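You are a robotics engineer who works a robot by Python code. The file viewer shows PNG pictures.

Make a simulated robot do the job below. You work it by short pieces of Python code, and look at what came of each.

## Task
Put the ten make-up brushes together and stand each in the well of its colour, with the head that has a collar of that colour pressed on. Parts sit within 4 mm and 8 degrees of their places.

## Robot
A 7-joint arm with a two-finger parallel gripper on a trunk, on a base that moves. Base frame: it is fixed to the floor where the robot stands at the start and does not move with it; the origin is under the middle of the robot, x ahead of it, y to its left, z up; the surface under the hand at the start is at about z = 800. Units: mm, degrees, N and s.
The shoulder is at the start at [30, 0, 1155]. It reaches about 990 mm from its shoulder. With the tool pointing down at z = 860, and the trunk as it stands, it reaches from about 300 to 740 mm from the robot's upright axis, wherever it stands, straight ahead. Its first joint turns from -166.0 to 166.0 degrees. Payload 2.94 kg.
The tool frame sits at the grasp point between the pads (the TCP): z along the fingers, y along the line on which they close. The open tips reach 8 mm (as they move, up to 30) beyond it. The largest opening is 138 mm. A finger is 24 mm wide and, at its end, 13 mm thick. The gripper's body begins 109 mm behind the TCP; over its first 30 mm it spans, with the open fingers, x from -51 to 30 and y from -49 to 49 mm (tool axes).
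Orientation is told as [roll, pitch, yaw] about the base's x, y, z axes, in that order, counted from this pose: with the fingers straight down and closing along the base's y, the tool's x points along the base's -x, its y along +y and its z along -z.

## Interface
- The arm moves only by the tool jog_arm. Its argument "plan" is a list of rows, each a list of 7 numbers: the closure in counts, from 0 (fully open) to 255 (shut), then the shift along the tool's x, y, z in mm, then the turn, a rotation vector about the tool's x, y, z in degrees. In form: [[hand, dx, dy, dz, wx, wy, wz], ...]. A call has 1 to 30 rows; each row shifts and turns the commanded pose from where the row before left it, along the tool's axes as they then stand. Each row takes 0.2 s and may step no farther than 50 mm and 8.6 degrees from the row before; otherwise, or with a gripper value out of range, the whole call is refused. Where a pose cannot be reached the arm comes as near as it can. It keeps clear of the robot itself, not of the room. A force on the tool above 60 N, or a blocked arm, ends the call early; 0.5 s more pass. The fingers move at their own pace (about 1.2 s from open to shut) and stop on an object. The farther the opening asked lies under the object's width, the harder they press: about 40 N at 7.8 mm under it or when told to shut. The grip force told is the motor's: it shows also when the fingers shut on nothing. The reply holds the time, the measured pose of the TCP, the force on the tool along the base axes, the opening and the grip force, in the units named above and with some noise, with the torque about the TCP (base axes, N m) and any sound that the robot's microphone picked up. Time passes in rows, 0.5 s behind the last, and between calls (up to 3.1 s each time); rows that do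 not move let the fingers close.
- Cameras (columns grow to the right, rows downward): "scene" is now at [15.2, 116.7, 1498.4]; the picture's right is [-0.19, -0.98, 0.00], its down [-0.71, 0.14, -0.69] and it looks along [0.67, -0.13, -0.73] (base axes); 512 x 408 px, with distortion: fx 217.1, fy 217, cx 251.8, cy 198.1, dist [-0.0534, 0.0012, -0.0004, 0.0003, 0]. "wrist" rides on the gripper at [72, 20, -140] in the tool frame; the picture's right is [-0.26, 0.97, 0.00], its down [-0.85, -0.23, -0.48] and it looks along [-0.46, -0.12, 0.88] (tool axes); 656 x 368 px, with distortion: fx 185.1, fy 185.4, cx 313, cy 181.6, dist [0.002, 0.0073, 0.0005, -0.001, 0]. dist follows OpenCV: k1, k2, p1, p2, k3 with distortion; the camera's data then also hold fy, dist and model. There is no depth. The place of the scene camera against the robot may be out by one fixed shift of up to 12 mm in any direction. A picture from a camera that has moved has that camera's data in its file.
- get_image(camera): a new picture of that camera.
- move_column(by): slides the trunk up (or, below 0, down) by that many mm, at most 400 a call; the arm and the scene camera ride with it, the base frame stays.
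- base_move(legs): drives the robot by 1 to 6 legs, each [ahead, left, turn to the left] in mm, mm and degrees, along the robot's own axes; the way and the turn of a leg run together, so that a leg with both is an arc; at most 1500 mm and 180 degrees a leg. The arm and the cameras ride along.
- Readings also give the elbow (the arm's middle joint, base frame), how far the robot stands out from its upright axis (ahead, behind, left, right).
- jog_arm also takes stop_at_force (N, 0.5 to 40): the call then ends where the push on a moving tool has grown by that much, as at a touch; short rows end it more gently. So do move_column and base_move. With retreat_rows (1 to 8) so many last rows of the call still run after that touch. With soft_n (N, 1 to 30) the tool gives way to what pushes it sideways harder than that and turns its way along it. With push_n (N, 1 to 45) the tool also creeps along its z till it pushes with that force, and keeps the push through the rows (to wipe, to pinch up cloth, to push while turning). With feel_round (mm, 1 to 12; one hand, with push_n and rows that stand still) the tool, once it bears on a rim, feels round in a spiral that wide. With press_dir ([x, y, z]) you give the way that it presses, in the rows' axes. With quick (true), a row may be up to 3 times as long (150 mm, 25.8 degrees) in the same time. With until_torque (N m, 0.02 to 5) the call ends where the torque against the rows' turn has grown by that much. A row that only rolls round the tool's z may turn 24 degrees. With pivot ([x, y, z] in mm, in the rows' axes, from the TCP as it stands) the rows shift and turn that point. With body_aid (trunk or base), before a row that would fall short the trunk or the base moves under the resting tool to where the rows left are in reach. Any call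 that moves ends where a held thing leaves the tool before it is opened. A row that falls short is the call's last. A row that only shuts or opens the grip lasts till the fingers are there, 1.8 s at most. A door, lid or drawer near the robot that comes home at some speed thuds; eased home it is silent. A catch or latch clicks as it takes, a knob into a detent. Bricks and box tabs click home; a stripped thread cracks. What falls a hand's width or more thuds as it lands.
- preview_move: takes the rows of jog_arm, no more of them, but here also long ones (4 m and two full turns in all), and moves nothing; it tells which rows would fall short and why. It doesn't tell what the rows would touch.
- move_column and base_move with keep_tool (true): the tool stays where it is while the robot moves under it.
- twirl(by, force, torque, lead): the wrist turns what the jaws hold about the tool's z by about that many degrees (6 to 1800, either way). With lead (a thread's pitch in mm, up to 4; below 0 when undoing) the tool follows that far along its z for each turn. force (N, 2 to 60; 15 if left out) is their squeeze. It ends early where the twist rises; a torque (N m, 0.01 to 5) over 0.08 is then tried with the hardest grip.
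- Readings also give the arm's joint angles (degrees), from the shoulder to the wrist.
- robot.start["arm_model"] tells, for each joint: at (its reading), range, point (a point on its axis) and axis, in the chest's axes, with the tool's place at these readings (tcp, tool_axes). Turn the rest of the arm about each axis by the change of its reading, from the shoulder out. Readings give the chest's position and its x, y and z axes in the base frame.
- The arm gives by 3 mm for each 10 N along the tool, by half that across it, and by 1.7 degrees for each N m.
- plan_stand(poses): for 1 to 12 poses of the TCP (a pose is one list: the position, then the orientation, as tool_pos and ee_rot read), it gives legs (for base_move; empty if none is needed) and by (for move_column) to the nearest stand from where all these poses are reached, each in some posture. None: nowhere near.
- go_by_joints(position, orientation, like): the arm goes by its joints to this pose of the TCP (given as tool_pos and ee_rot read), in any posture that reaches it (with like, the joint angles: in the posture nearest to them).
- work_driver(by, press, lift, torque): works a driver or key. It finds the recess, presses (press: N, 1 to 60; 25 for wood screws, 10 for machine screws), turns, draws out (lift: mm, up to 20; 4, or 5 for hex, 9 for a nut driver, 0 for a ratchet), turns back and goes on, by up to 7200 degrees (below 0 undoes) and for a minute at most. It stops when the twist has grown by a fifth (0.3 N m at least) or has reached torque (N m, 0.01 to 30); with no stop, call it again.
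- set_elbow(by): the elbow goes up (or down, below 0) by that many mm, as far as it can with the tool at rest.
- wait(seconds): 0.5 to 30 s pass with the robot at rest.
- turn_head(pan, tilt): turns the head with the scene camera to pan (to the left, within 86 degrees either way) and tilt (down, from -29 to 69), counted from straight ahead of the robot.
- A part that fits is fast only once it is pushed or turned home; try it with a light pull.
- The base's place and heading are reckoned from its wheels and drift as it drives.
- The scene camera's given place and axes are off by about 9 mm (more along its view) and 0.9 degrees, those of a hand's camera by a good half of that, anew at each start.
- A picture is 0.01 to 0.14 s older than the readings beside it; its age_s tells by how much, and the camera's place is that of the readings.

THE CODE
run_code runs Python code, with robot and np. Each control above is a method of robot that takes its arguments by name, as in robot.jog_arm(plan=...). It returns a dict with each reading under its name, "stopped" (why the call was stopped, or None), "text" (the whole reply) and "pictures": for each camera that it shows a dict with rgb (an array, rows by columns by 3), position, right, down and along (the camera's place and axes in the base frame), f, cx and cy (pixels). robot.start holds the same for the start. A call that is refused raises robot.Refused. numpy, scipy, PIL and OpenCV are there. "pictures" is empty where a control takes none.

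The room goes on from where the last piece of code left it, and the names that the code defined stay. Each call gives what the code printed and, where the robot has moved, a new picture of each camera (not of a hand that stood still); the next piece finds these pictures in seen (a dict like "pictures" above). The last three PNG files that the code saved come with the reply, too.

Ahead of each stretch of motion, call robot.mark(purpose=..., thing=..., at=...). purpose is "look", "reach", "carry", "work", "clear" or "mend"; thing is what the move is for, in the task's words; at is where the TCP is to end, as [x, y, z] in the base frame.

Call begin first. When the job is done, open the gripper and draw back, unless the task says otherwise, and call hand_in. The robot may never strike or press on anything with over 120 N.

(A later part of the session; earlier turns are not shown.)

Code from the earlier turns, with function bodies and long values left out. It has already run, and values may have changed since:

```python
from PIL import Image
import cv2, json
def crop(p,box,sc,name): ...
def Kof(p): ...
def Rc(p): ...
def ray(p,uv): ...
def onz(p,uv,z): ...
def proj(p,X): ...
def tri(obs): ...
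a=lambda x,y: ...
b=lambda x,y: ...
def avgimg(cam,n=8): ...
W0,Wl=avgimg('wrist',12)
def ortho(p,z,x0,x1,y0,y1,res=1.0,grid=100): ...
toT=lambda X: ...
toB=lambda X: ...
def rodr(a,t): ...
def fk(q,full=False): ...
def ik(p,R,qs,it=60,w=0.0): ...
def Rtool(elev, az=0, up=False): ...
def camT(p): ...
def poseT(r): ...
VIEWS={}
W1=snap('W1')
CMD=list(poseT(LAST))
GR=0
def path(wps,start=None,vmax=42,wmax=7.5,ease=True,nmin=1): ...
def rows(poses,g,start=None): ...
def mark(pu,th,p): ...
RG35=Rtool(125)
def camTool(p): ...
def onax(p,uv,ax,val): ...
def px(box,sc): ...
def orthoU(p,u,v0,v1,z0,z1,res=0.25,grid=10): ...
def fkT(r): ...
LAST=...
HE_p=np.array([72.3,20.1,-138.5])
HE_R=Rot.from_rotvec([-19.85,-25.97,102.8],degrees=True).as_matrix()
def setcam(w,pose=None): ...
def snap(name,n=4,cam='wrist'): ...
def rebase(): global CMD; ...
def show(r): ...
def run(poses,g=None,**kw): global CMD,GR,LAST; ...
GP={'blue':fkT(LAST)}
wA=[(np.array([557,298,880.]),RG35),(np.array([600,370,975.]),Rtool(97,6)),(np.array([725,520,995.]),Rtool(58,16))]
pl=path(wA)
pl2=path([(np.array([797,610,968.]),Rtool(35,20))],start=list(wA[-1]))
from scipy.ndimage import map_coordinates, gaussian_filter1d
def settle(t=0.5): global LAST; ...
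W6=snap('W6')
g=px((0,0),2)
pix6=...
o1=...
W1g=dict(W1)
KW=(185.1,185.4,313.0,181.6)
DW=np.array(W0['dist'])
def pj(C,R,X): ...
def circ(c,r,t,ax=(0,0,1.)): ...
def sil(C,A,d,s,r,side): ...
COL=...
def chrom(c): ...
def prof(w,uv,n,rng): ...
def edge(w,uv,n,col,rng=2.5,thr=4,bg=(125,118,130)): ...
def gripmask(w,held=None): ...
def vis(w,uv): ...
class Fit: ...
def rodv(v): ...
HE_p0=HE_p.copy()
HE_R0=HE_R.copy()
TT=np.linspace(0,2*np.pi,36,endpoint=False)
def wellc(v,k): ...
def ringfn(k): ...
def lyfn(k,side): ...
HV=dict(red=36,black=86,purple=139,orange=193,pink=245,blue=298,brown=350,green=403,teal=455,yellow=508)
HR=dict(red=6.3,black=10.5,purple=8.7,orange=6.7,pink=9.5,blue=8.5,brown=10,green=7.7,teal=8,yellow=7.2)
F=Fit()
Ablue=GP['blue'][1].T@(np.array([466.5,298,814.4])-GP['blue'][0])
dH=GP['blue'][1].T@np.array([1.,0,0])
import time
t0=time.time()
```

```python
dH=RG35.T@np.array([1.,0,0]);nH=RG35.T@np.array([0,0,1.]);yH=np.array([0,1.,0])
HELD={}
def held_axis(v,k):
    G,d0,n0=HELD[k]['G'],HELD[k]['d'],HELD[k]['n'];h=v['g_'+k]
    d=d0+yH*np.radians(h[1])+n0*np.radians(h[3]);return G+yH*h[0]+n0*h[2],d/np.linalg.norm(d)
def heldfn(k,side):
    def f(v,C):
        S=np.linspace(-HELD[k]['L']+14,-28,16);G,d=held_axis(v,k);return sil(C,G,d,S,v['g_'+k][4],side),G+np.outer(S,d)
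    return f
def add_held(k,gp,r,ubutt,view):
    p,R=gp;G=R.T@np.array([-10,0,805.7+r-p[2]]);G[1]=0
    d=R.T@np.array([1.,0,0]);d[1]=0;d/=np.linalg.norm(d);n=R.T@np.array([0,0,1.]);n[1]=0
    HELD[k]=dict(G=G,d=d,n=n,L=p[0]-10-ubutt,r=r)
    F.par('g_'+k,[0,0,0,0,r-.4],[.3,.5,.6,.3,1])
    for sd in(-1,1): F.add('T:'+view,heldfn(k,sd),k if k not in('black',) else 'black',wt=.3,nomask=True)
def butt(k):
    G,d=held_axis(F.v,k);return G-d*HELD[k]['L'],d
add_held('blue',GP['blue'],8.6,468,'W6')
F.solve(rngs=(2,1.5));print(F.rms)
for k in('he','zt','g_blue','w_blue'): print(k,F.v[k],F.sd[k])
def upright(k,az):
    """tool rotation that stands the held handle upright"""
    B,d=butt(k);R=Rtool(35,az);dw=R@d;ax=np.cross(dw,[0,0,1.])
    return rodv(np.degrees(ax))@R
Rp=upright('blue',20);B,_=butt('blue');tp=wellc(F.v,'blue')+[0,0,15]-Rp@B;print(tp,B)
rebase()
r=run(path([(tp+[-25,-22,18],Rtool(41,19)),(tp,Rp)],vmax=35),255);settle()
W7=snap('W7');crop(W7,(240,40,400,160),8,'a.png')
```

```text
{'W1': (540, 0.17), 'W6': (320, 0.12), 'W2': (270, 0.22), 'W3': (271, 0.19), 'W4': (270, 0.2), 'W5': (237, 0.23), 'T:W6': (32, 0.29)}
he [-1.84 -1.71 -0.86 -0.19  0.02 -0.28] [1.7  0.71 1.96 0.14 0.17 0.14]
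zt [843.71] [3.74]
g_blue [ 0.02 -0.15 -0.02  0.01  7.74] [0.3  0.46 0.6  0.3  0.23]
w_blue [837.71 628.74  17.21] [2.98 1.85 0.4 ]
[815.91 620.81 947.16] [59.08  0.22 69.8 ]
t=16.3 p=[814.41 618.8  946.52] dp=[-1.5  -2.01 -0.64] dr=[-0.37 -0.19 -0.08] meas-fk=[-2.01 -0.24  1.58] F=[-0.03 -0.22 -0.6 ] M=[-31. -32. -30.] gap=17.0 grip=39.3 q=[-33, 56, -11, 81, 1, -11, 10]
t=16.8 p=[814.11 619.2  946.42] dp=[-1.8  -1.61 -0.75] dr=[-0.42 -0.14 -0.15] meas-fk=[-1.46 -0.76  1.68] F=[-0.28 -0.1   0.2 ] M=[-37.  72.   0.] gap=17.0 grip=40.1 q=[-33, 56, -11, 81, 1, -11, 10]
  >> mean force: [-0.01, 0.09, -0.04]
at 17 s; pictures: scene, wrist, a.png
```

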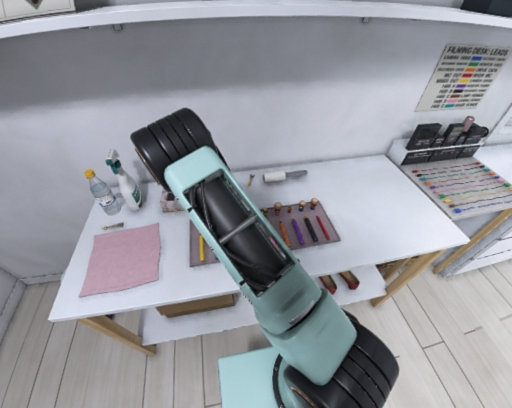

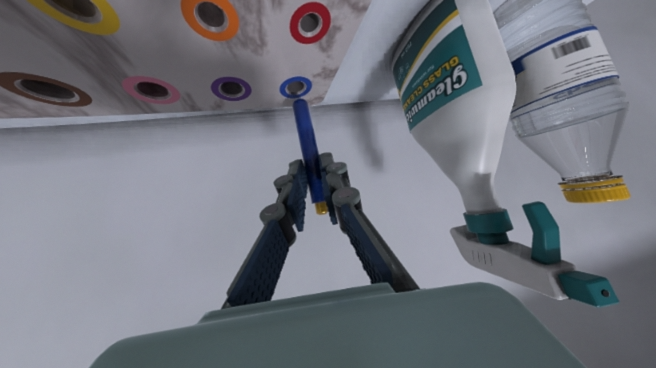

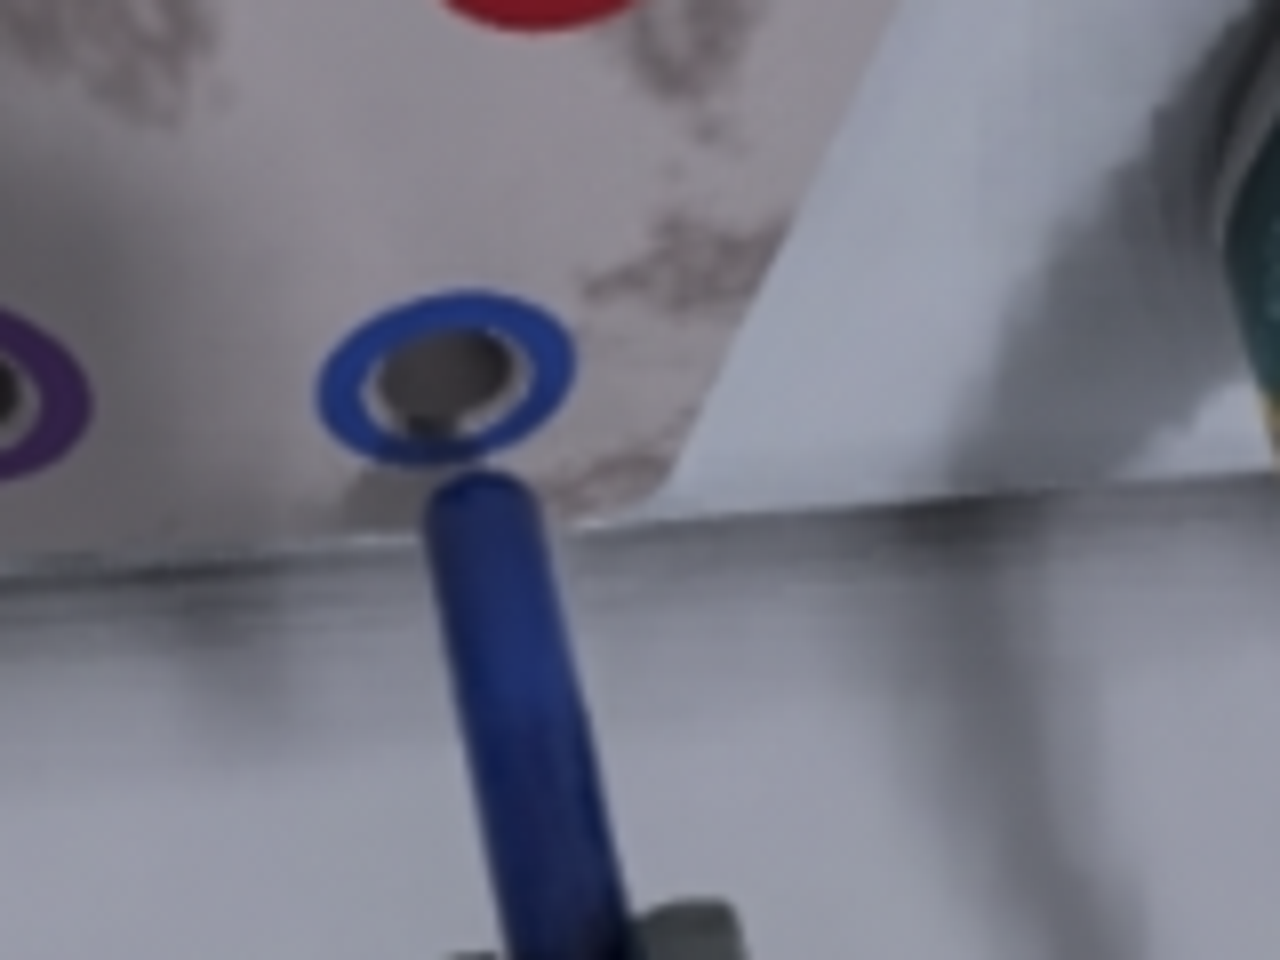

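```python
def add_view(n,held=None,rings=None,wt=.5):
    w=VIEWS[n];hd=None
    if held: B,d=butt(held);hd=(B,d,122,HELD[held]['r'])
    w['mask']=gripmask(w,hd);F.par('e_'+n,np.zeros(6),[.7,.7,.7,.1,.1,.1])
    C,R=F.cam(F.v,n)
    for k,(A,d,L,r_) in STAND.items():
        X=np.vstack([circ(A,r_+1.5,np.linspace(0,6.3,16),d),circ(A+d*L,r_+1.5,np.linspace(0,6.3,16),d)])
        if ((X-C)@R[:,2]).min()>15: cv2.fillConvexPoly(w['mask'],cv2.convexHull(np.clip(pj(C,R,X),-3000,3000).round().astype(np.int32)),1)
    for k in (rings if rings is not None else pix6):
        X=wellc(F.v,k)[None];uv=pj(C,R,X)[0];Y=(X-C)@R
        if Y[0,2]>30 and 10<uv[0]<646 and 5<uv[1]<363: F.add(n,ringfn(k),k if k not in('black','brown') else 'black',wt=wt)
STAND={}
add_view('W7','blue');F.solve(rngs=(3,2,1.5));print(F.rms)
for k in F.v:
    if k[:2]!='h_': print(k,F.v[k],F.sd[k])
def toolpose(n):
    p,R=VIEWS[n]['pose'];e=F.v['e_'+n];return p+e[:3],rodv(e[3:])@R
p,R=toolpose('W7');B,d=butt('blue');print('butt',p+R@B,'dir',R@d*57.3,'well',wellc(F.v,'blue'))
F.draw('W7',(0,0,400,130),4,'a.png');
print('spray',tri([(W6,(584,229)),(W7,(605,298))]),tri([(W6,(482,228)),(W7,(452,232))]),'wall',onz(W7,(380,101),802),onz(W7,(100,118),802))
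```

```text
{'W1': (540, 0.2), 'W6': (320, 0.13), 'W2': (270, 0.22), 'W3': (270, 0.19), 'W4': (269, 0.19), 'W5': (235, 0.22), 'T:W6': (32, 0.29), 'W7': (187, 0.12)}
he [-1.67 -1.37 -0.67 -0.08  0.   -0.26] [1.52 0.66 1.58 0.12 0.15 0.12]
zt [845.85] [2.64]
zf [805.74] [0.91]
w_teal [756.59 382.38  16.37] [1.34 0.99 0.21]
w_green [759.77 444.17  15.82] [1.38 0.82 0.22]
w_yellow [762.99 506.32  15.64] [1.46 0.81 0.33]
w_orange [766.21 568.14  15.  ] [1.49 0.76 0.15]
w_red [769.34 629.95  14.37] [1.59 1.05 0.16]
w_black [822.26 378.89  18.74] [1.61 1.09 0.26]
w_brown [825.72 440.8   18.42] [1.65 0.9  0.18]
w_pink [828.91 502.65  18.11] [1.76 0.78 0.18]
w_purple [832.03 564.33  17.37] [1.91 0.79 0.21]
w_blue [835.17 626.3   16.84] [2.08 1.05 0.23]
e_W1 [ 0.2   0.08 -0.   -0.01  0.   -0.02] [0.66 0.56 0.63 0.08 0.09 0.09]
e_W2 [ 0.    0.45 -0.56  0.01 -0.01 -0.01] [0.7  0.4  0.46 0.08 0.1  0.1 ]
e_W3 [-0.   -0.49 -0.04 -0.02  0.    0.  ] [0.7  0.37 0.36 0.07 0.1  0.09]
e_W4 [0.   0.04 0.03 0.04 0.   0.01] [0.7  0.37 0.37 0.06 0.1  0.09]
e_W5 [-0.   -0.1   0.51  0.04  0.01  0.  ] [0.7  0.38 0.37 0.07 0.1  0.09]
e_W6 [-0.18 -0.46  0.04 -0.05  0.01  0.  ] [0.54 0.51 0.54 0.09 0.09 0.08]
g_blue [ 0.02 -0.15 -0.02  0.01  7.72] [0.3  0.46 0.6  0.3  0.23]
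e_W7 [-0.02  0.49  0.01  0.04 -0.01 -0.01] [0.61 0.59 0.61 0.09 0.1  0.09]
butt [836.14 626.98 857.99] dir [-0.15  0.38 57.3 ] well [835.17 626.3  845.85]
spray (array([ 759.25,  779.1 , 1060.57]), [0.3, 0.3]) (array([ 858.7 ,  785.85, 1031.33]), [0.2, 0.2]) wall [947.12 806.41 802.  ] [929.88 391.92 802.  ]
at 17 s; pictures: a.png
```

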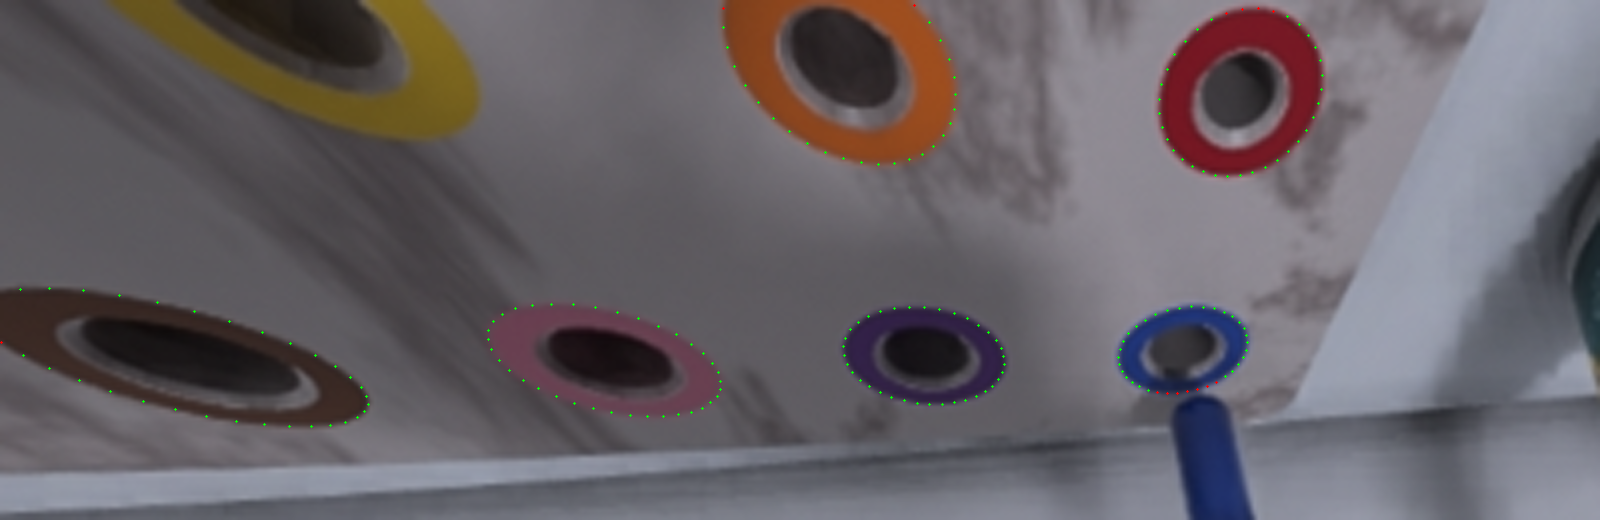

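```python
def sethe():
    global HE_p,HE_R
    HE_p=HE_p0+F.v['he'][:3];HE_R=rodv(F.v['he'][3:])@HE_R0
sethe()
def descend(k,view,az,depth,dzs=None,force=5):
    rebase();p,R=toolpose(view);B,d=butt(k);Rn=upright(k,az);dR=Rn@R.T
    w=wellc(F.v,k);z0=(p+R@B)[2];off=CMD[0]-p
    zs=[z0-3,z0-6]
    while zs[-1]>w[2]-depth:
        h=zs[-1]-w[2];zs.append(zs[-1]-(2.5 if h>-8 else (4 if h>-depth+14 else 2)))
    poses=[(np.r_[w[:2],z]-Rn@B+off,dR@CMD[1]) for z in zs]
    r=run(poses,255,stop_at_force=force)
    p,R=fkT(r);print('butt now',p+R@B,'well',w);return r
mark('carry','blue handle',wellc(F.v,'blue')+[0,0,-40]-Rp@B)
r=descend('blue','W7',20,44)
W8=snap('W8');crop(W8,(220,50,420,230),5,'a.png')
```

```text
t=21.4 p=[814.14 618.47 894.59] dp=[0.75 0.6  5.16] dr=[ 0.39 -0.08  0.33] meas-fk=[0.91 0.09 0.41] F=[0.15 0.16 2.4 ] M=[ 42. -27. -10.] gap=17.0 grip=40.2 q=[-32, 62, -10, 80, 1, -15, 10]
STOPPED: stopped in row 20: the force on the tool changed by as much as was asked; the commanded pose now lies on the row's line, as far along as the tool got
  >> stopped in row 20: the force on the tool changed by as much as was asked; the commanded pose now lies on the row's line, as far along as the tool got
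butt now [836.   627.07 806.21] well [835.17 626.3  845.85]
at 21 s; pictures: scene, wrist, a.png
```

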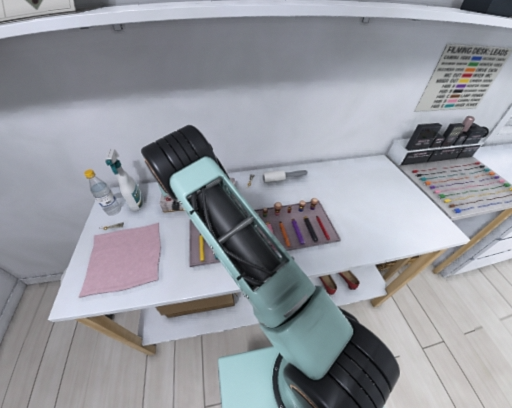

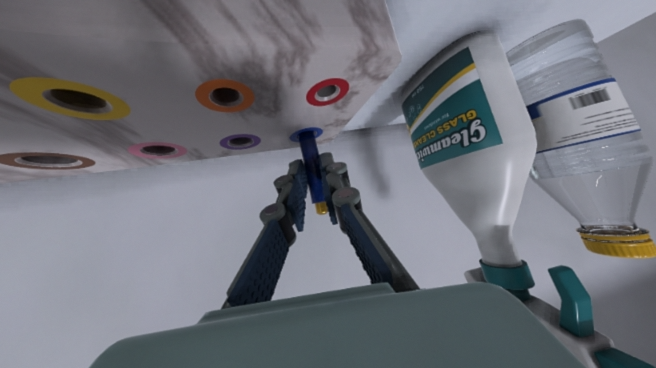

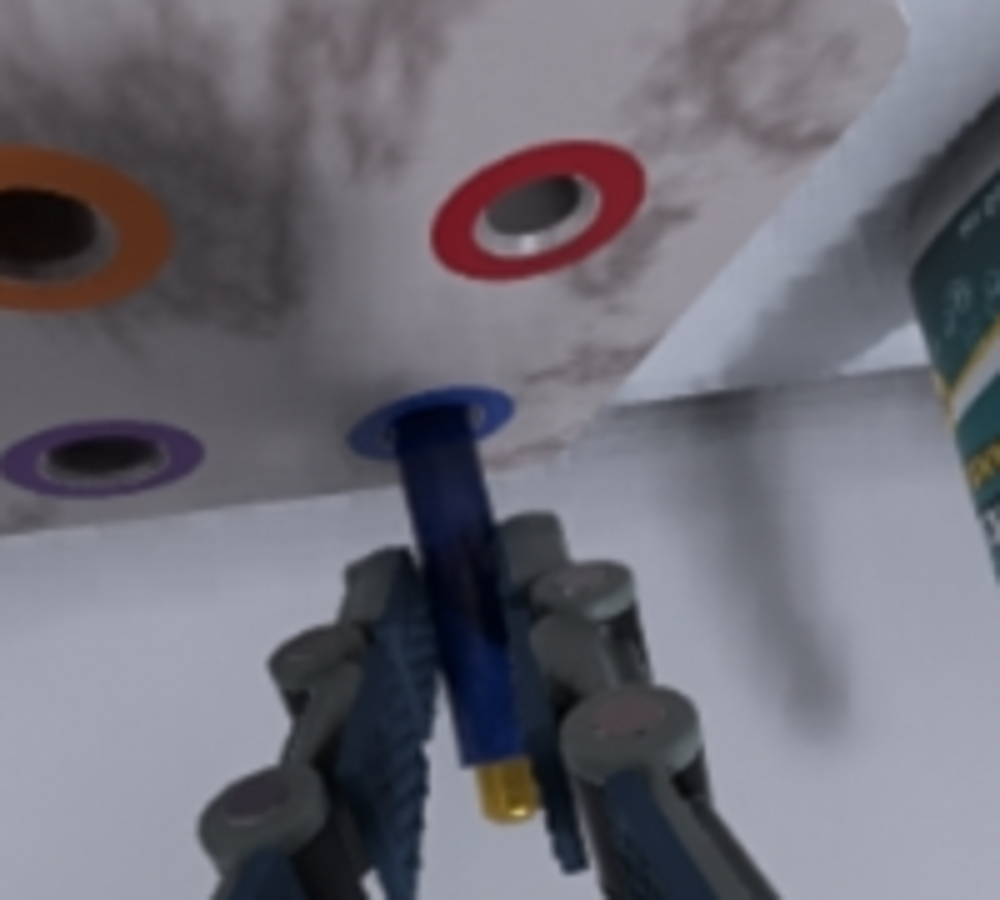

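```python
def release_and_go(k,nxt,v,u=557,open_=192):
    rebase();p,R=CMD;az=np.degrees(np.arctan2(R[1,2],R[0,2]))
    mark('clear',k+' handle',p-45*R[:,2])
    run([(p,R)],open_)
    STAND[k]=(wellc(F.v,k)-[0,0,40],np.array([0,0,1.]),120,HELD[k]['r'])
    a_=p-42*R[:,2]+[0,0,6];tp=np.array([u,v,849.])
    m1=np.array([0.45*a_[0]+0.55*600,0.7*a_[1]+0.3*v,968.]);m2=np.array([u+14,0.12*a_[1]+0.88*v,915.])
    mark('reach',nxt+' handle',tp-[0,0,11])
    r=run(path([(a_,R),(m1,Rtool(66,az*.6)),(m2,Rtool(115,az*.1)),(tp+[0,0,14],RG35),(tp,RG35)]),open_)
    settle()
add_view('W8','blue')
release_and_go('blue','purple',141)
W9=snap('W9');Image.fromarray(ortho(W9,814,440,700,0,300,0.25,20)).save('a.png')
F.solve(rngs=(2,1.5));print(F.rms);sethe()
for k in ('he','zt','w_blue','w_purple','w_black','e_W8'): print(k,F.v[k],F.sd[k])
```

```text
t=21.9 p=[814.72 617.63 893.94] dp=[ 0.58 -0.84 -0.65] dr=[-0.05 -0.13 -0.02] meas-fk=[-0.57  0.49  0.16] F=[-0.4  -0.36 -0.1 ] M=[  7. -19. -30.] gap=34.5 grip=0.8 q=[-32, 62, -10, 80, 1, -16, 10]
  >> mean force: [0.21, -0.05, 0.7]
t=25.5 p=[554.58 139.23 850.73] dp=[-2.42 -1.77  1.73] dr=[-0.38  0.14 -0.43] meas-fk=[ 0.59  1.44 -0.53] F=[ 0.24  0.51 -0.6 ] M=[ 26. -12.  10.] gap=34.5 grip=0.0 q=[10, 69, -8, 58, -2, 88, -14]
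t=26.0 p=[554.9  139.96 850.9 ] dp=[-2.1  -1.04  1.9 ] dr=[-0.42 -0.06 -0.33] meas-fk=[ 0.26  1.03 -0.3 ] F=[-0.29  0.21  0.5 ] M=[-13.   6. -10.] gap=34.5 grip=0.2 q=[10, 69, -8, 58, -2, 87, -14]
  >> mean force: [-0.2, 0.27, -0.02]
{'W1': (540, 0.2), 'W6': (320, 0.13), 'W2': (269, 0.22), 'W3': (270, 0.19), 'W4': (269, 0.2), 'W5': (237, 0.22), 'T:W6': (32, 0.27), 'W7': (187, 0.13), 'W8': (222, 0.13)}
he [-1.54 -1.38 -0.54 -0.08 -0.02 -0.26] [1.44 0.65 1.4  0.11 0.13 0.1 ]
zt [845.88] [2.16]
w_blue [835.04 626.26  16.78] [1.64 0.83 0.19]
w_purple [831.97 564.45  17.35] [1.51 0.69 0.17]
w_black [822.21 378.94  18.73] [1.31 0.99 0.25]
e_W8 [ 0.09 -0.01 -0.09  0.03 -0.01 -0.01] [0.49 0.46 0.53 0.07 0.09 0.08]
at 26 s; pictures: scene, wrist, a.png
```

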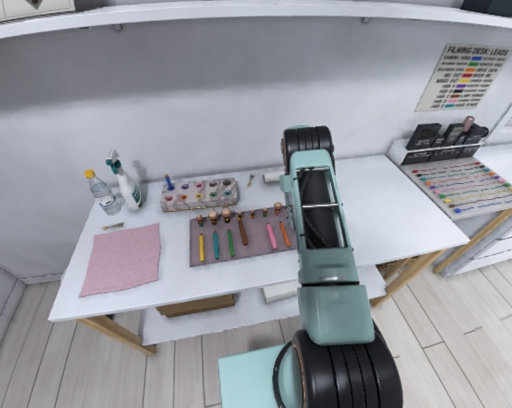

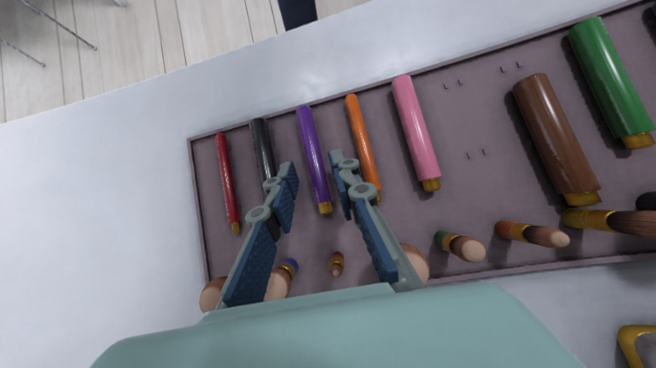

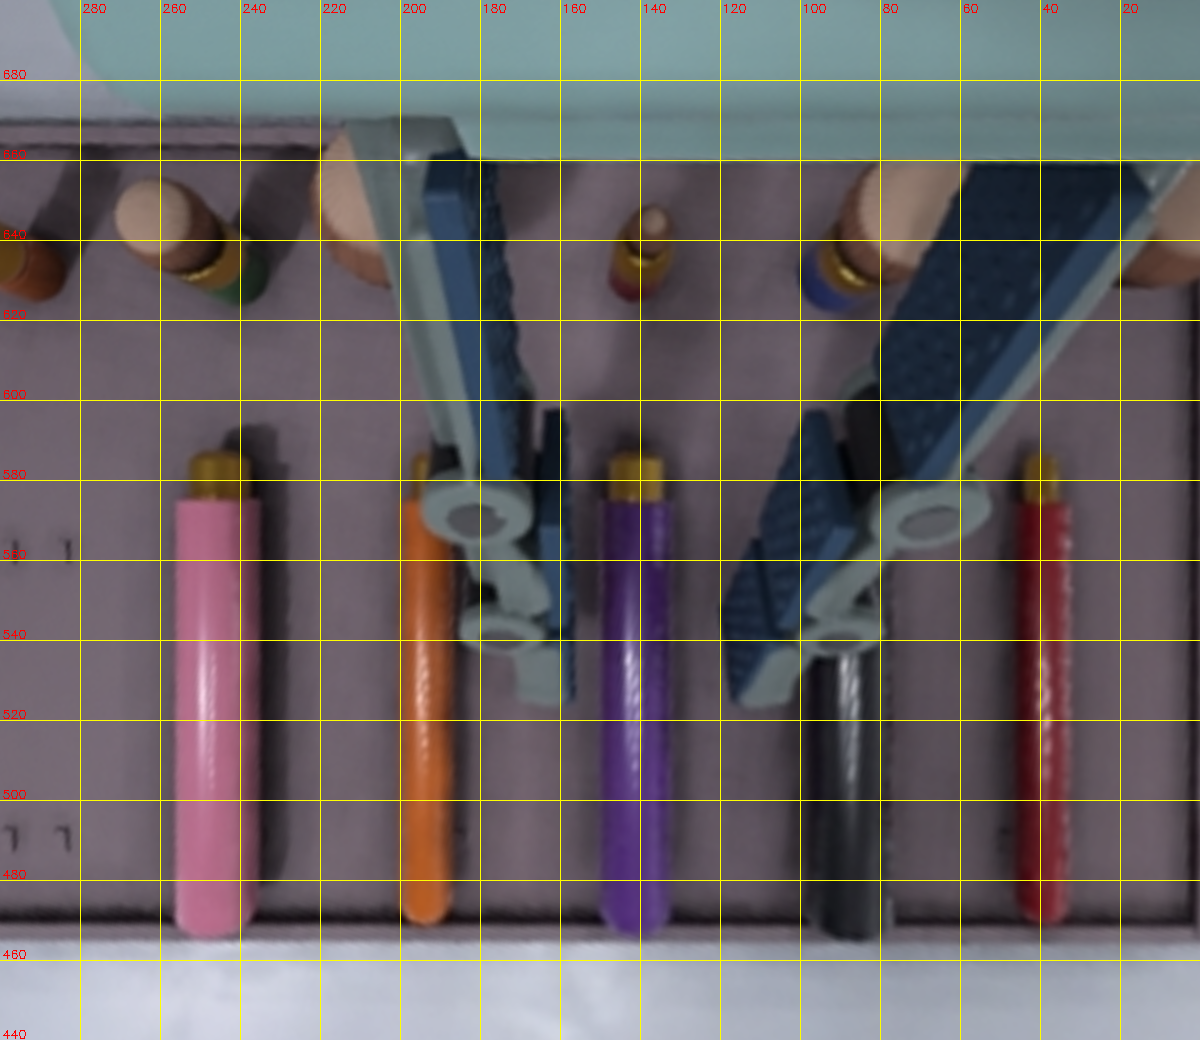

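```python
def local_handle(n,k):
    w=VIEWS[n];w['mask']=gripmask(w);f=Fit();f.par('he',F.v['he']);f.par('zf',805.7);h=F.v['h_'+k]
    f.par('h_'+k,h,[10,1,.7])
    for sd in(-1,1): f.add(n,lyfn(k,sd),k,wt=.3,nomask=True)
    f.solve(free=['h_'+k],rngs=(4,2,1.5));print('lying',k,f.v['h_'+k],f.rms);return f.v['h_'+k]
def azof(w): return 0.85*np.degrees(np.arctan2(w[1]-294,w[0]-80))
def grasp_carry(k,view,ubutt=468,u=557,v=None):
    rebase()
    if v is None: h=local_handle(view,k);v=h[0]+.8*h[1]
    tp=np.array([u,v,838.2])
    run(path([(tp,RG35)],vmax=5,nmin=3),GR)
    run([tuple(CMD)],255)
    GP[k]=fkT(LAST);gap=LAST['finger_gap'];snap('G'+k,2)
    assert 8<gap<24
    add_held(k,GP[k],gap/2,ubutt,'H'+k)
    w=wellc(F.v,k);az=azof(w);Rp=upright(k,az);B,_=butt(k);tp=w+[0,0,13]-Rp@B
    rebase();p=CMD[0];mark('carry',k+' handle',tp-[0,0,53])
    f=lambda t:p[1]+(tp[1]-p[1])*t
    wps=[(p+[0,0,42],RG35),(np.array([p[0]+.2*(tp[0]-p[0]),f(.25),972.]),Rtool(97,az*.3)),(np.array([p[0]+.75*(tp[0]-p[0]),f(.8),985.]),Rtool(52,az*.85)),(tp+[0,0,12],Rp),(tp,Rp)]
    run(path(wps),255);settle()
    snap('H'+k);add_view('H'+k,k)
    F.solve(free=['e_H'+k,'g_'+k],rngs=(3,2,1.5));print(F.rms['H'+k],F.rms['T:H'+k],F.v['e_H'+k],F.v['g_'+k])
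    p,R=toolpose('H'+k);B,d=butt(k);print('butt',p+R@B,'dir',R@d*57.3,'well',w)
    a_=F.draw('H'+k,(230,50,390,230),5);b_=cv2.resize(VIEWS['G'+k]['rgb'][50:230,230:390],None,fx=5,fy=5,interpolation=cv2.INTER_CUBIC)
    Image.fromarray(np.hstack([b_,a_])).save('a.png')
grasp_carry('purple','W9')
```

```text
lying purple [141.41  -0.13   8.35] {'W9': (36, 0.2)}
t=27.1 p=[557.94 143.45 838.22] dp=[0.94 2.15 0.02] dr=[0.2  0.38 0.21] meas-fk=[-1.11  0.26  0.38] F=[-0.15 -0.16 -0.1 ] M=[ -7.  19. -50.] gap=34.5 grip=0.1 q=[10, 71, -7, 56, -1, 88, -14]
t=27.9 p=[557.61 142.17 838.34] dp=[0.61 0.87 0.14] dr=[0.12 0.4  0.16] meas-fk=[-0.83  1.1   0.36] F=[ 0.49 -0.46 -0.3 ] M=[-14.  38.  60.] gap=18.0 grip=40.2 q=[10, 71, -7, 56, -2, 88, -14]
  >> mean force: [-0.01, -0.36, 0.25]
t=31.8 p=[809.55 558.06 948.82] dp=[0.21 0.45 0.33] dr=[ 0.1   0.18 -0.04] meas-fk=[-0.66  0.57  0.48] F=[ 0.46 -0.68 -0.4 ] M=[-19.  -7.  10.] gap=18.0 grip=39.6 q=[-26, 52, -6, 88, 4, -14, 3]
t=32.3 p=[810.12 557.19 948.87] dp=[ 0.78 -0.43  0.38] dr=[-0.02 -0.32 -0.03] meas-fk=[-1.09  1.07  0.53] F=[ 0.36 -0.4  -1.3 ] M=[-13.   6. -20.] gap=18.0 grip=39.8 q=[-26, 52, -6, 89, 4, -15, 3]
  >> mean force: [-0.41, -0.14, 0.02]
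(268, 0.18) (30, 0.3) [-0.63  0.96 -0.07  0.07  0.03  0.05] [-0.04  0.04  0.01  0.    7.84]
butt [832.58 564.97 859.31] dir [-0.3  -0.01 57.3 ] well [831.97 564.45 845.88]
at 32 s; pictures: scene, wrist, a.png
```

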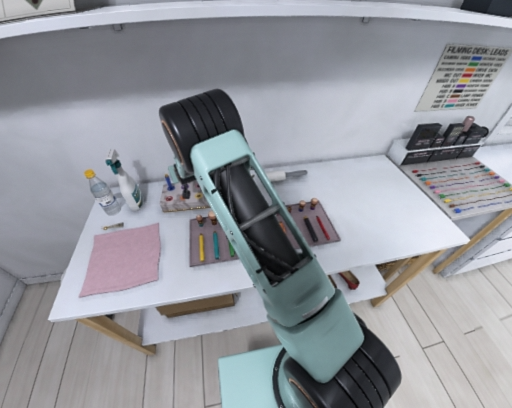

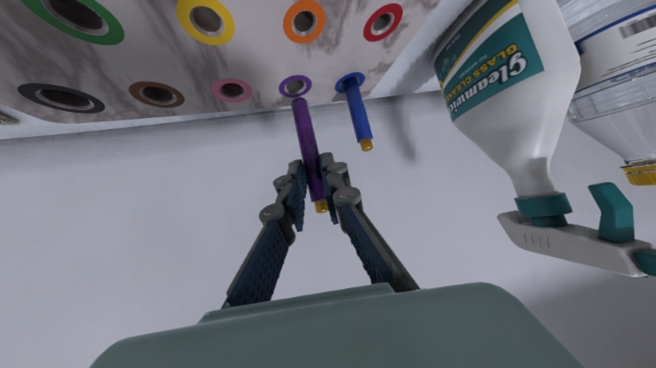

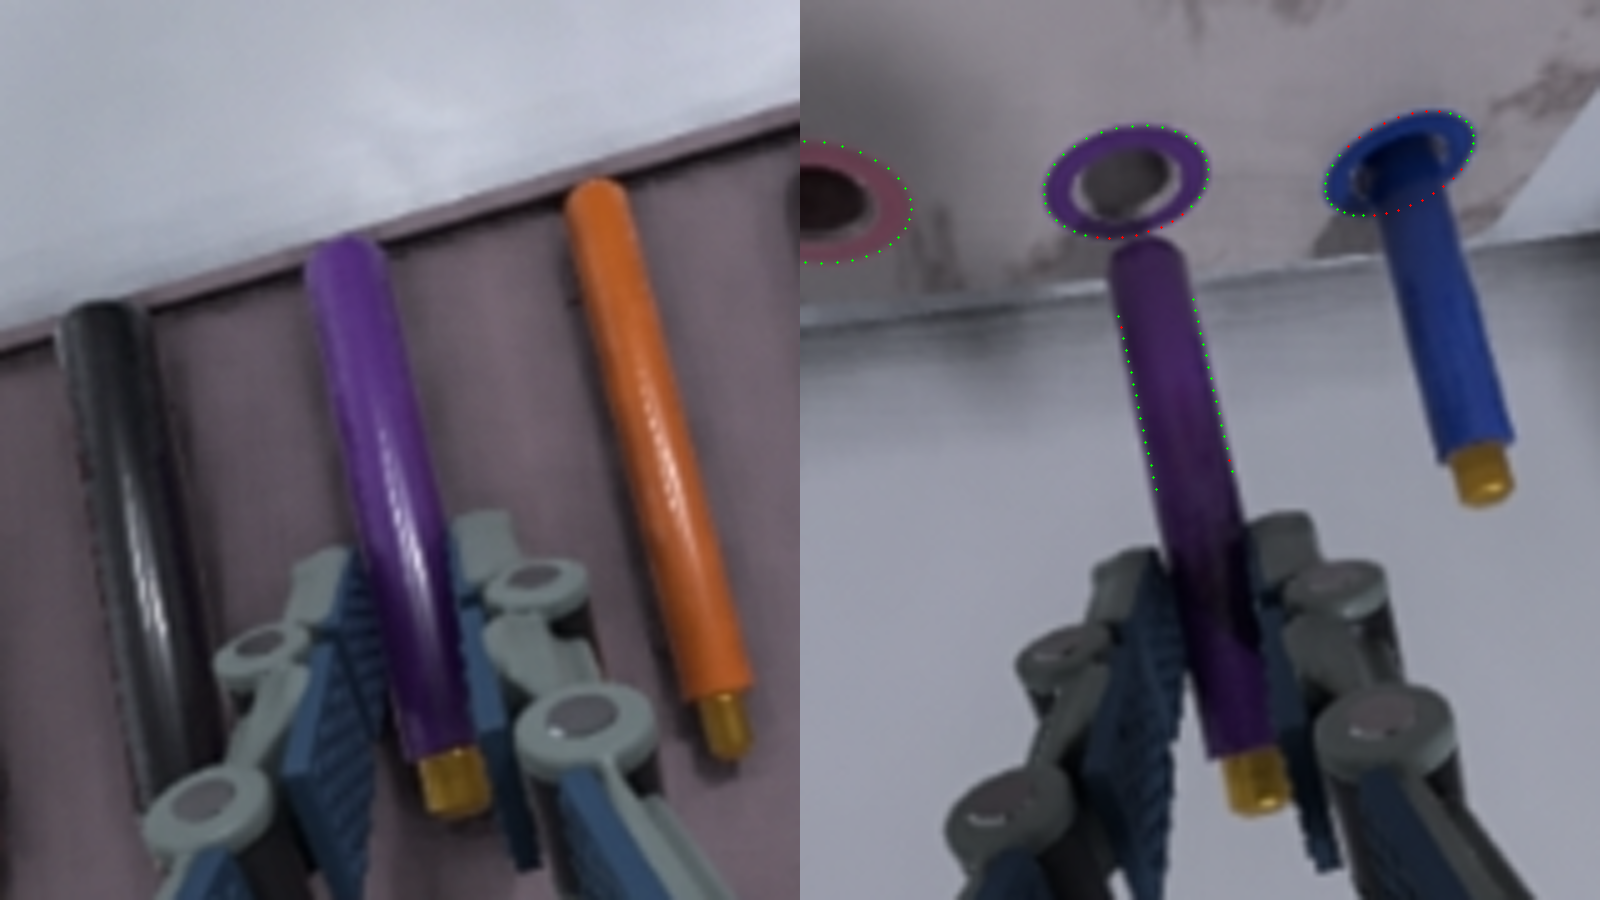

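```python
def put(k,nxt,v,u=557):
    r=descend(k,'H'+k,azof(wellc(F.v,k)),43)
    p,R=fkT(r);B,d=butt(k);zb=(p+R@B)[2]
    snap('I'+k,3);crop(VIEWS['I'+k],(220,50,420,230),4,'b.png')
    if zb>809.5: print('NOT DOWN');return
    add_view('I'+k,k)
    if nxt:
        release_and_go(k,nxt,v,u)
        snap('P'+nxt);Image.fromarray(ortho(VIEWS['P'+nxt],814,440,700,v-150,v+150,0.3,20)).save('a.png')
put('purple','pink',246)
```

```text
t=36.7 p=[809.93 556.59 896.79] dp=[-0.03 -0.09  5.3 ] dr=[ 0.14 -0.06 -0.02] meas-fk=[-0.94  1.76 -0.59] F=[-1.07 -0.28  4.2 ] M=[-25. -20. -10.] gap=18.0 grip=40.3 q=[-25, 58, -6, 87, 4, -19, 3]
butt now [832.71 563.46 807.22] well [831.97 564.45 845.88]
t=38.2 p=[809.51 557.54 896.18] dp=[-0.42  0.95 -0.61] dr=[0.04 0.17 0.04] meas-fk=[-0.52  0.8  -0.18] F=[-0.14  0.69 -0.1 ] M=[-41.  -4. -20.] gap=34.5 grip=0.0 q=[-25, 58, -6, 87, 4, -19, 3]
  >> mean force: [0.28, -0.04, 0.2]
t=41.4 p=[556.97 246.24 846.72] dp=[-0.03  0.24 -2.28] dr=[0.1  0.17 0.05] meas-fk=[-0.4   1.54 -0.92] F=[0.15 0.16 0.4 ] M=[ 3. 22. 20.] gap=34.5 grip=0.1 q=[-1, 67, -9, 63, 5, 86, -8]
t=41.9 p=[557.   246.96 846.98] dp=[-0.    0.96 -2.02] dr=[ 0.02 -0.04  0.05] meas-fk=[-0.3   1.08 -0.78] F=[-0.17  0.47  0.4 ] M=[ 29. -21.  10.] gap=34.5 grip=0.1 q=[-1, 67, -9, 63, 5, 85, -8]
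  >> mean force: [-0.23, -0.15, 0.09]
at 42 s; pictures: scene, wrist, b.png, a.png
```

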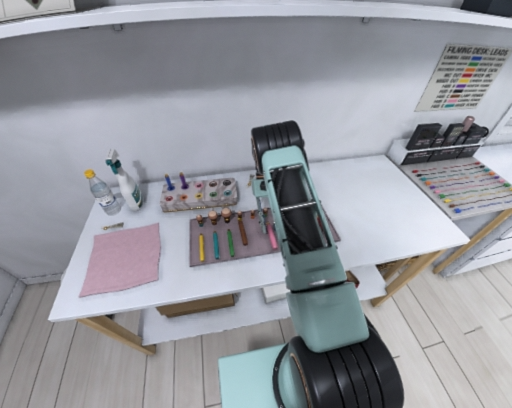

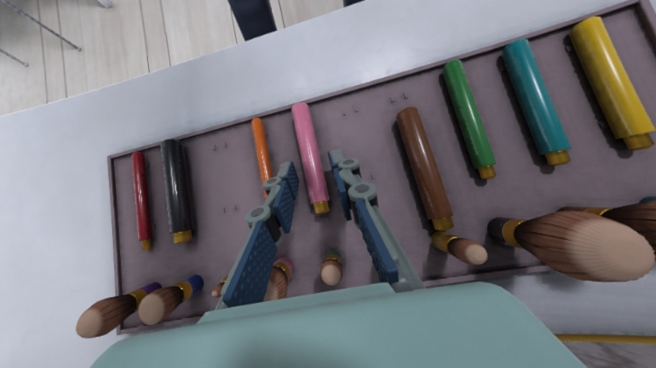

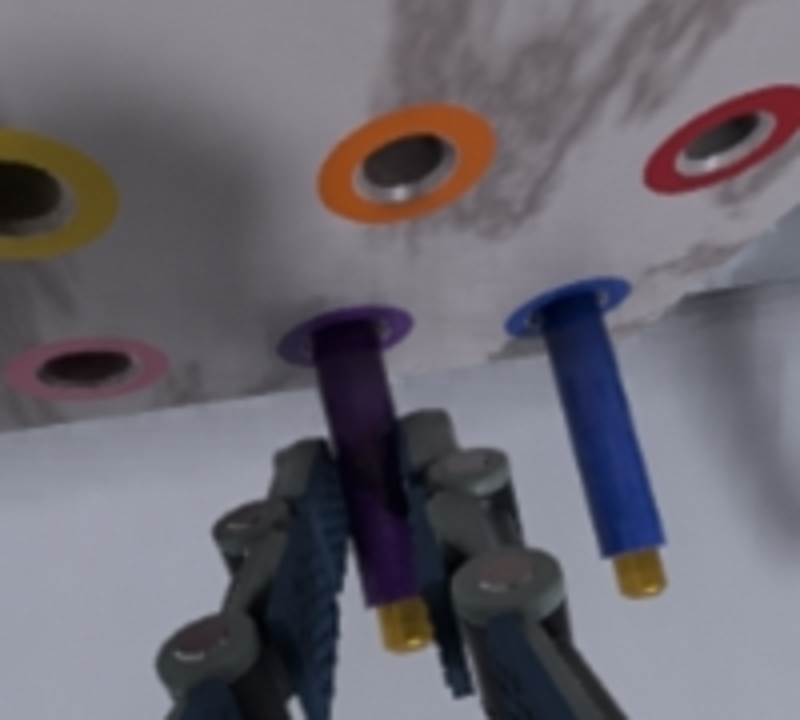

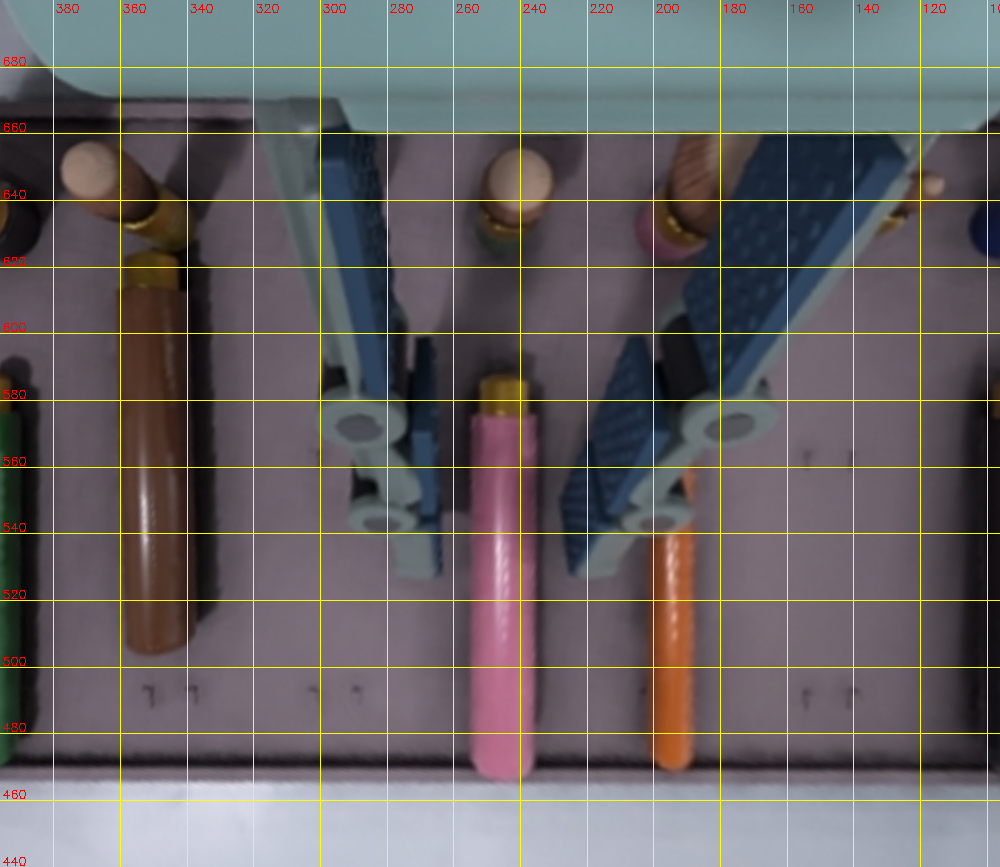

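```python
grasp_carry('pink','Ppink')
```

```text
lying pink [245.5   -0.27   9.16] {'Ppink': (36, 0.21)}
t=42.9 p=[556.12 245.68 837.07] dp=[-0.88  0.4  -1.13] dr=[0.08 0.07 0.07] meas-fk=[ 1.19  0.35 -0.27] F=[1.   0.47 0.3 ] M=[-13.   6.  10.] gap=34.5 grip=0.0 q=[-1, 68, -9, 63, 5, 85, -8]
t=43.6 p=[556.86 245.67 837.29] dp=[-0.14  0.39 -0.91] dr=[ 0.07 -0.03  0.09] meas-fk=[ 0.42  0.45 -0.59] F=[-0.15 -0.48  0.3 ] M=[  4. -41. -10.] gap=18.7 grip=39.7 q=[-1, 68, -9, 63, 5, 85, -8]
  >> mean force: [-0.25, -0.05, -0.04]
t=47.3 p=[808.42 496.93 945.49] dp=[ 1.25 -0.62 -2.25] dr=[ 0.01  0.15 -0.34] meas-fk=[-0.05 -0.03  0.01] F=[-0.31 -0.32  0.3 ] M=[-24. -51.  20.] gap=18.7 grip=39.6 q=[-19, 50, -3, 94, 6, -18, -2]
t=47.8 p=[808.75 495.85 945.62] dp=[ 1.59 -1.7  -2.11] dr=[-0.14  0.1  -0.35] meas-fk=[-0.48  1.02 -0.52] F=[-0.57  0.11 -1.2 ] M=[-7. 19. 20.] gap=18.7 grip=40.1 q=[-19, 50, -3, 94, 6, -18, -2]
  >> mean force: [0.11, 0.0, -0.38]
(277, 0.16) (32, 0.13) [-0.45  0.81 -0.67  0.09  0.03  0.06] [-0.05  0.06  0.02 -0.    8.86]
butt [829.78 501.43 856.04] dir [ 0.12  0.11 57.3 ] well [828.82 502.65 845.88]
at 48 s; pictures: scene, wrist, a.png
```

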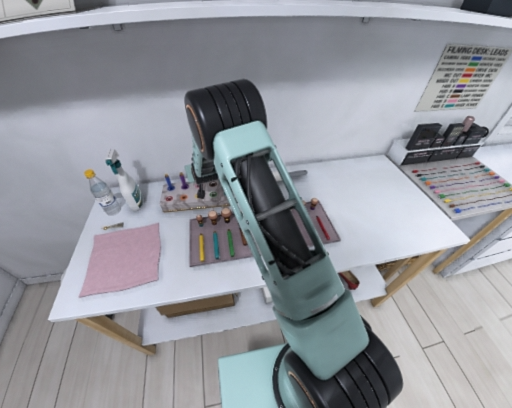

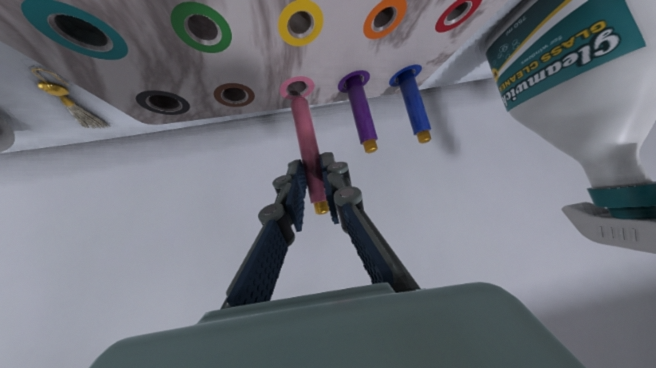

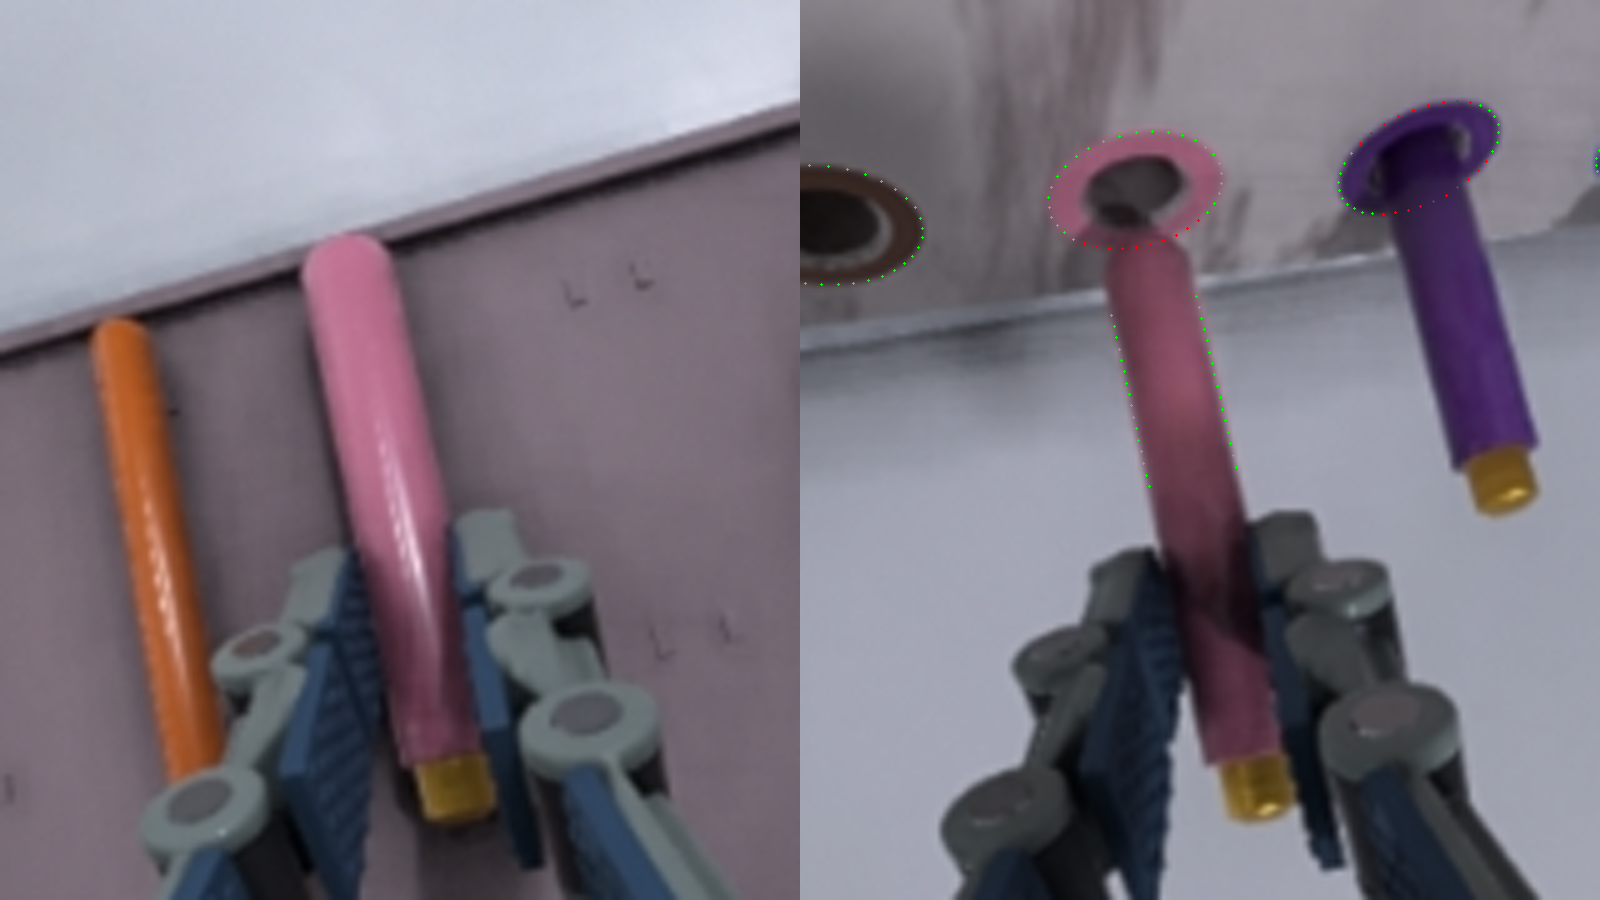

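```python
put('pink','black',88.5)
```

```text
t=52.5 p=[806.77 496.65 894.42] dp=[-0.85 -0.14  3.36] dr=[-0.02  0.07  0.17] meas-fk=[1.37 2.09 2.18] F=[0.48 1.02 2.6 ] M=[ 43. -59.  70.] gap=18.7 grip=39.9 q=[-18, 56, -1, 92, 6, -23, -3]
STOPPED: stopped in row 19: the force on the tool changed by as much as was asked; the commanded pose now lies on the row's line, as far along as the tool got
  >> stopped in row 19: the force on the tool changed by as much as was asked; the commanded pose now lies on the row's line, as far along as the tool got
butt now [828.35 501.56 805.54] well [828.82 502.65 845.88]
t=53.0 p=[806.81 498.07 893.64] dp=[ 0.04  1.43 -0.78] dr=[-0.    0.02  0.1 ] meas-fk=[0.71 1.18 1.16] F=[0.6  0.11 0.3 ] M=[  6.  13. -20.] gap=34.4 grip=0.6 q=[-18, 56, -1, 92, 6, -23, -3]
  >> mean force: [0.29, -0.11, 0.92]
t=56.4 p=[558.41  89.05 849.78] dp=[1.41 0.55 0.78] dr=[ 0.21  0.17 -0.14] meas-fk=[-1.06  1.28  0.22] F=[ 0.6  -1.38 -0.4 ] M=[ 9.  3. 20.] gap=34.4 grip=0.0 q=[13, 73, -10, 50, -2, 91, -19]
t=56.9 p=[557.84  88.91 849.62] dp=[0.84 0.41 0.62] dr=[ 0.14  0.07 -0.23] meas-fk=[-0.3   1.5   0.78] F=[-0.17  0.47 -0.1 ] M=[-22.   3.   0.] gap=34.4 grip=0.0 q=[13, 73, -10, 50, -2, 91, -19]
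  >> mean force: [0.14, -0.28, -0.28]
at 57 s; pictures: scene, wrist, b.png, a.png
```

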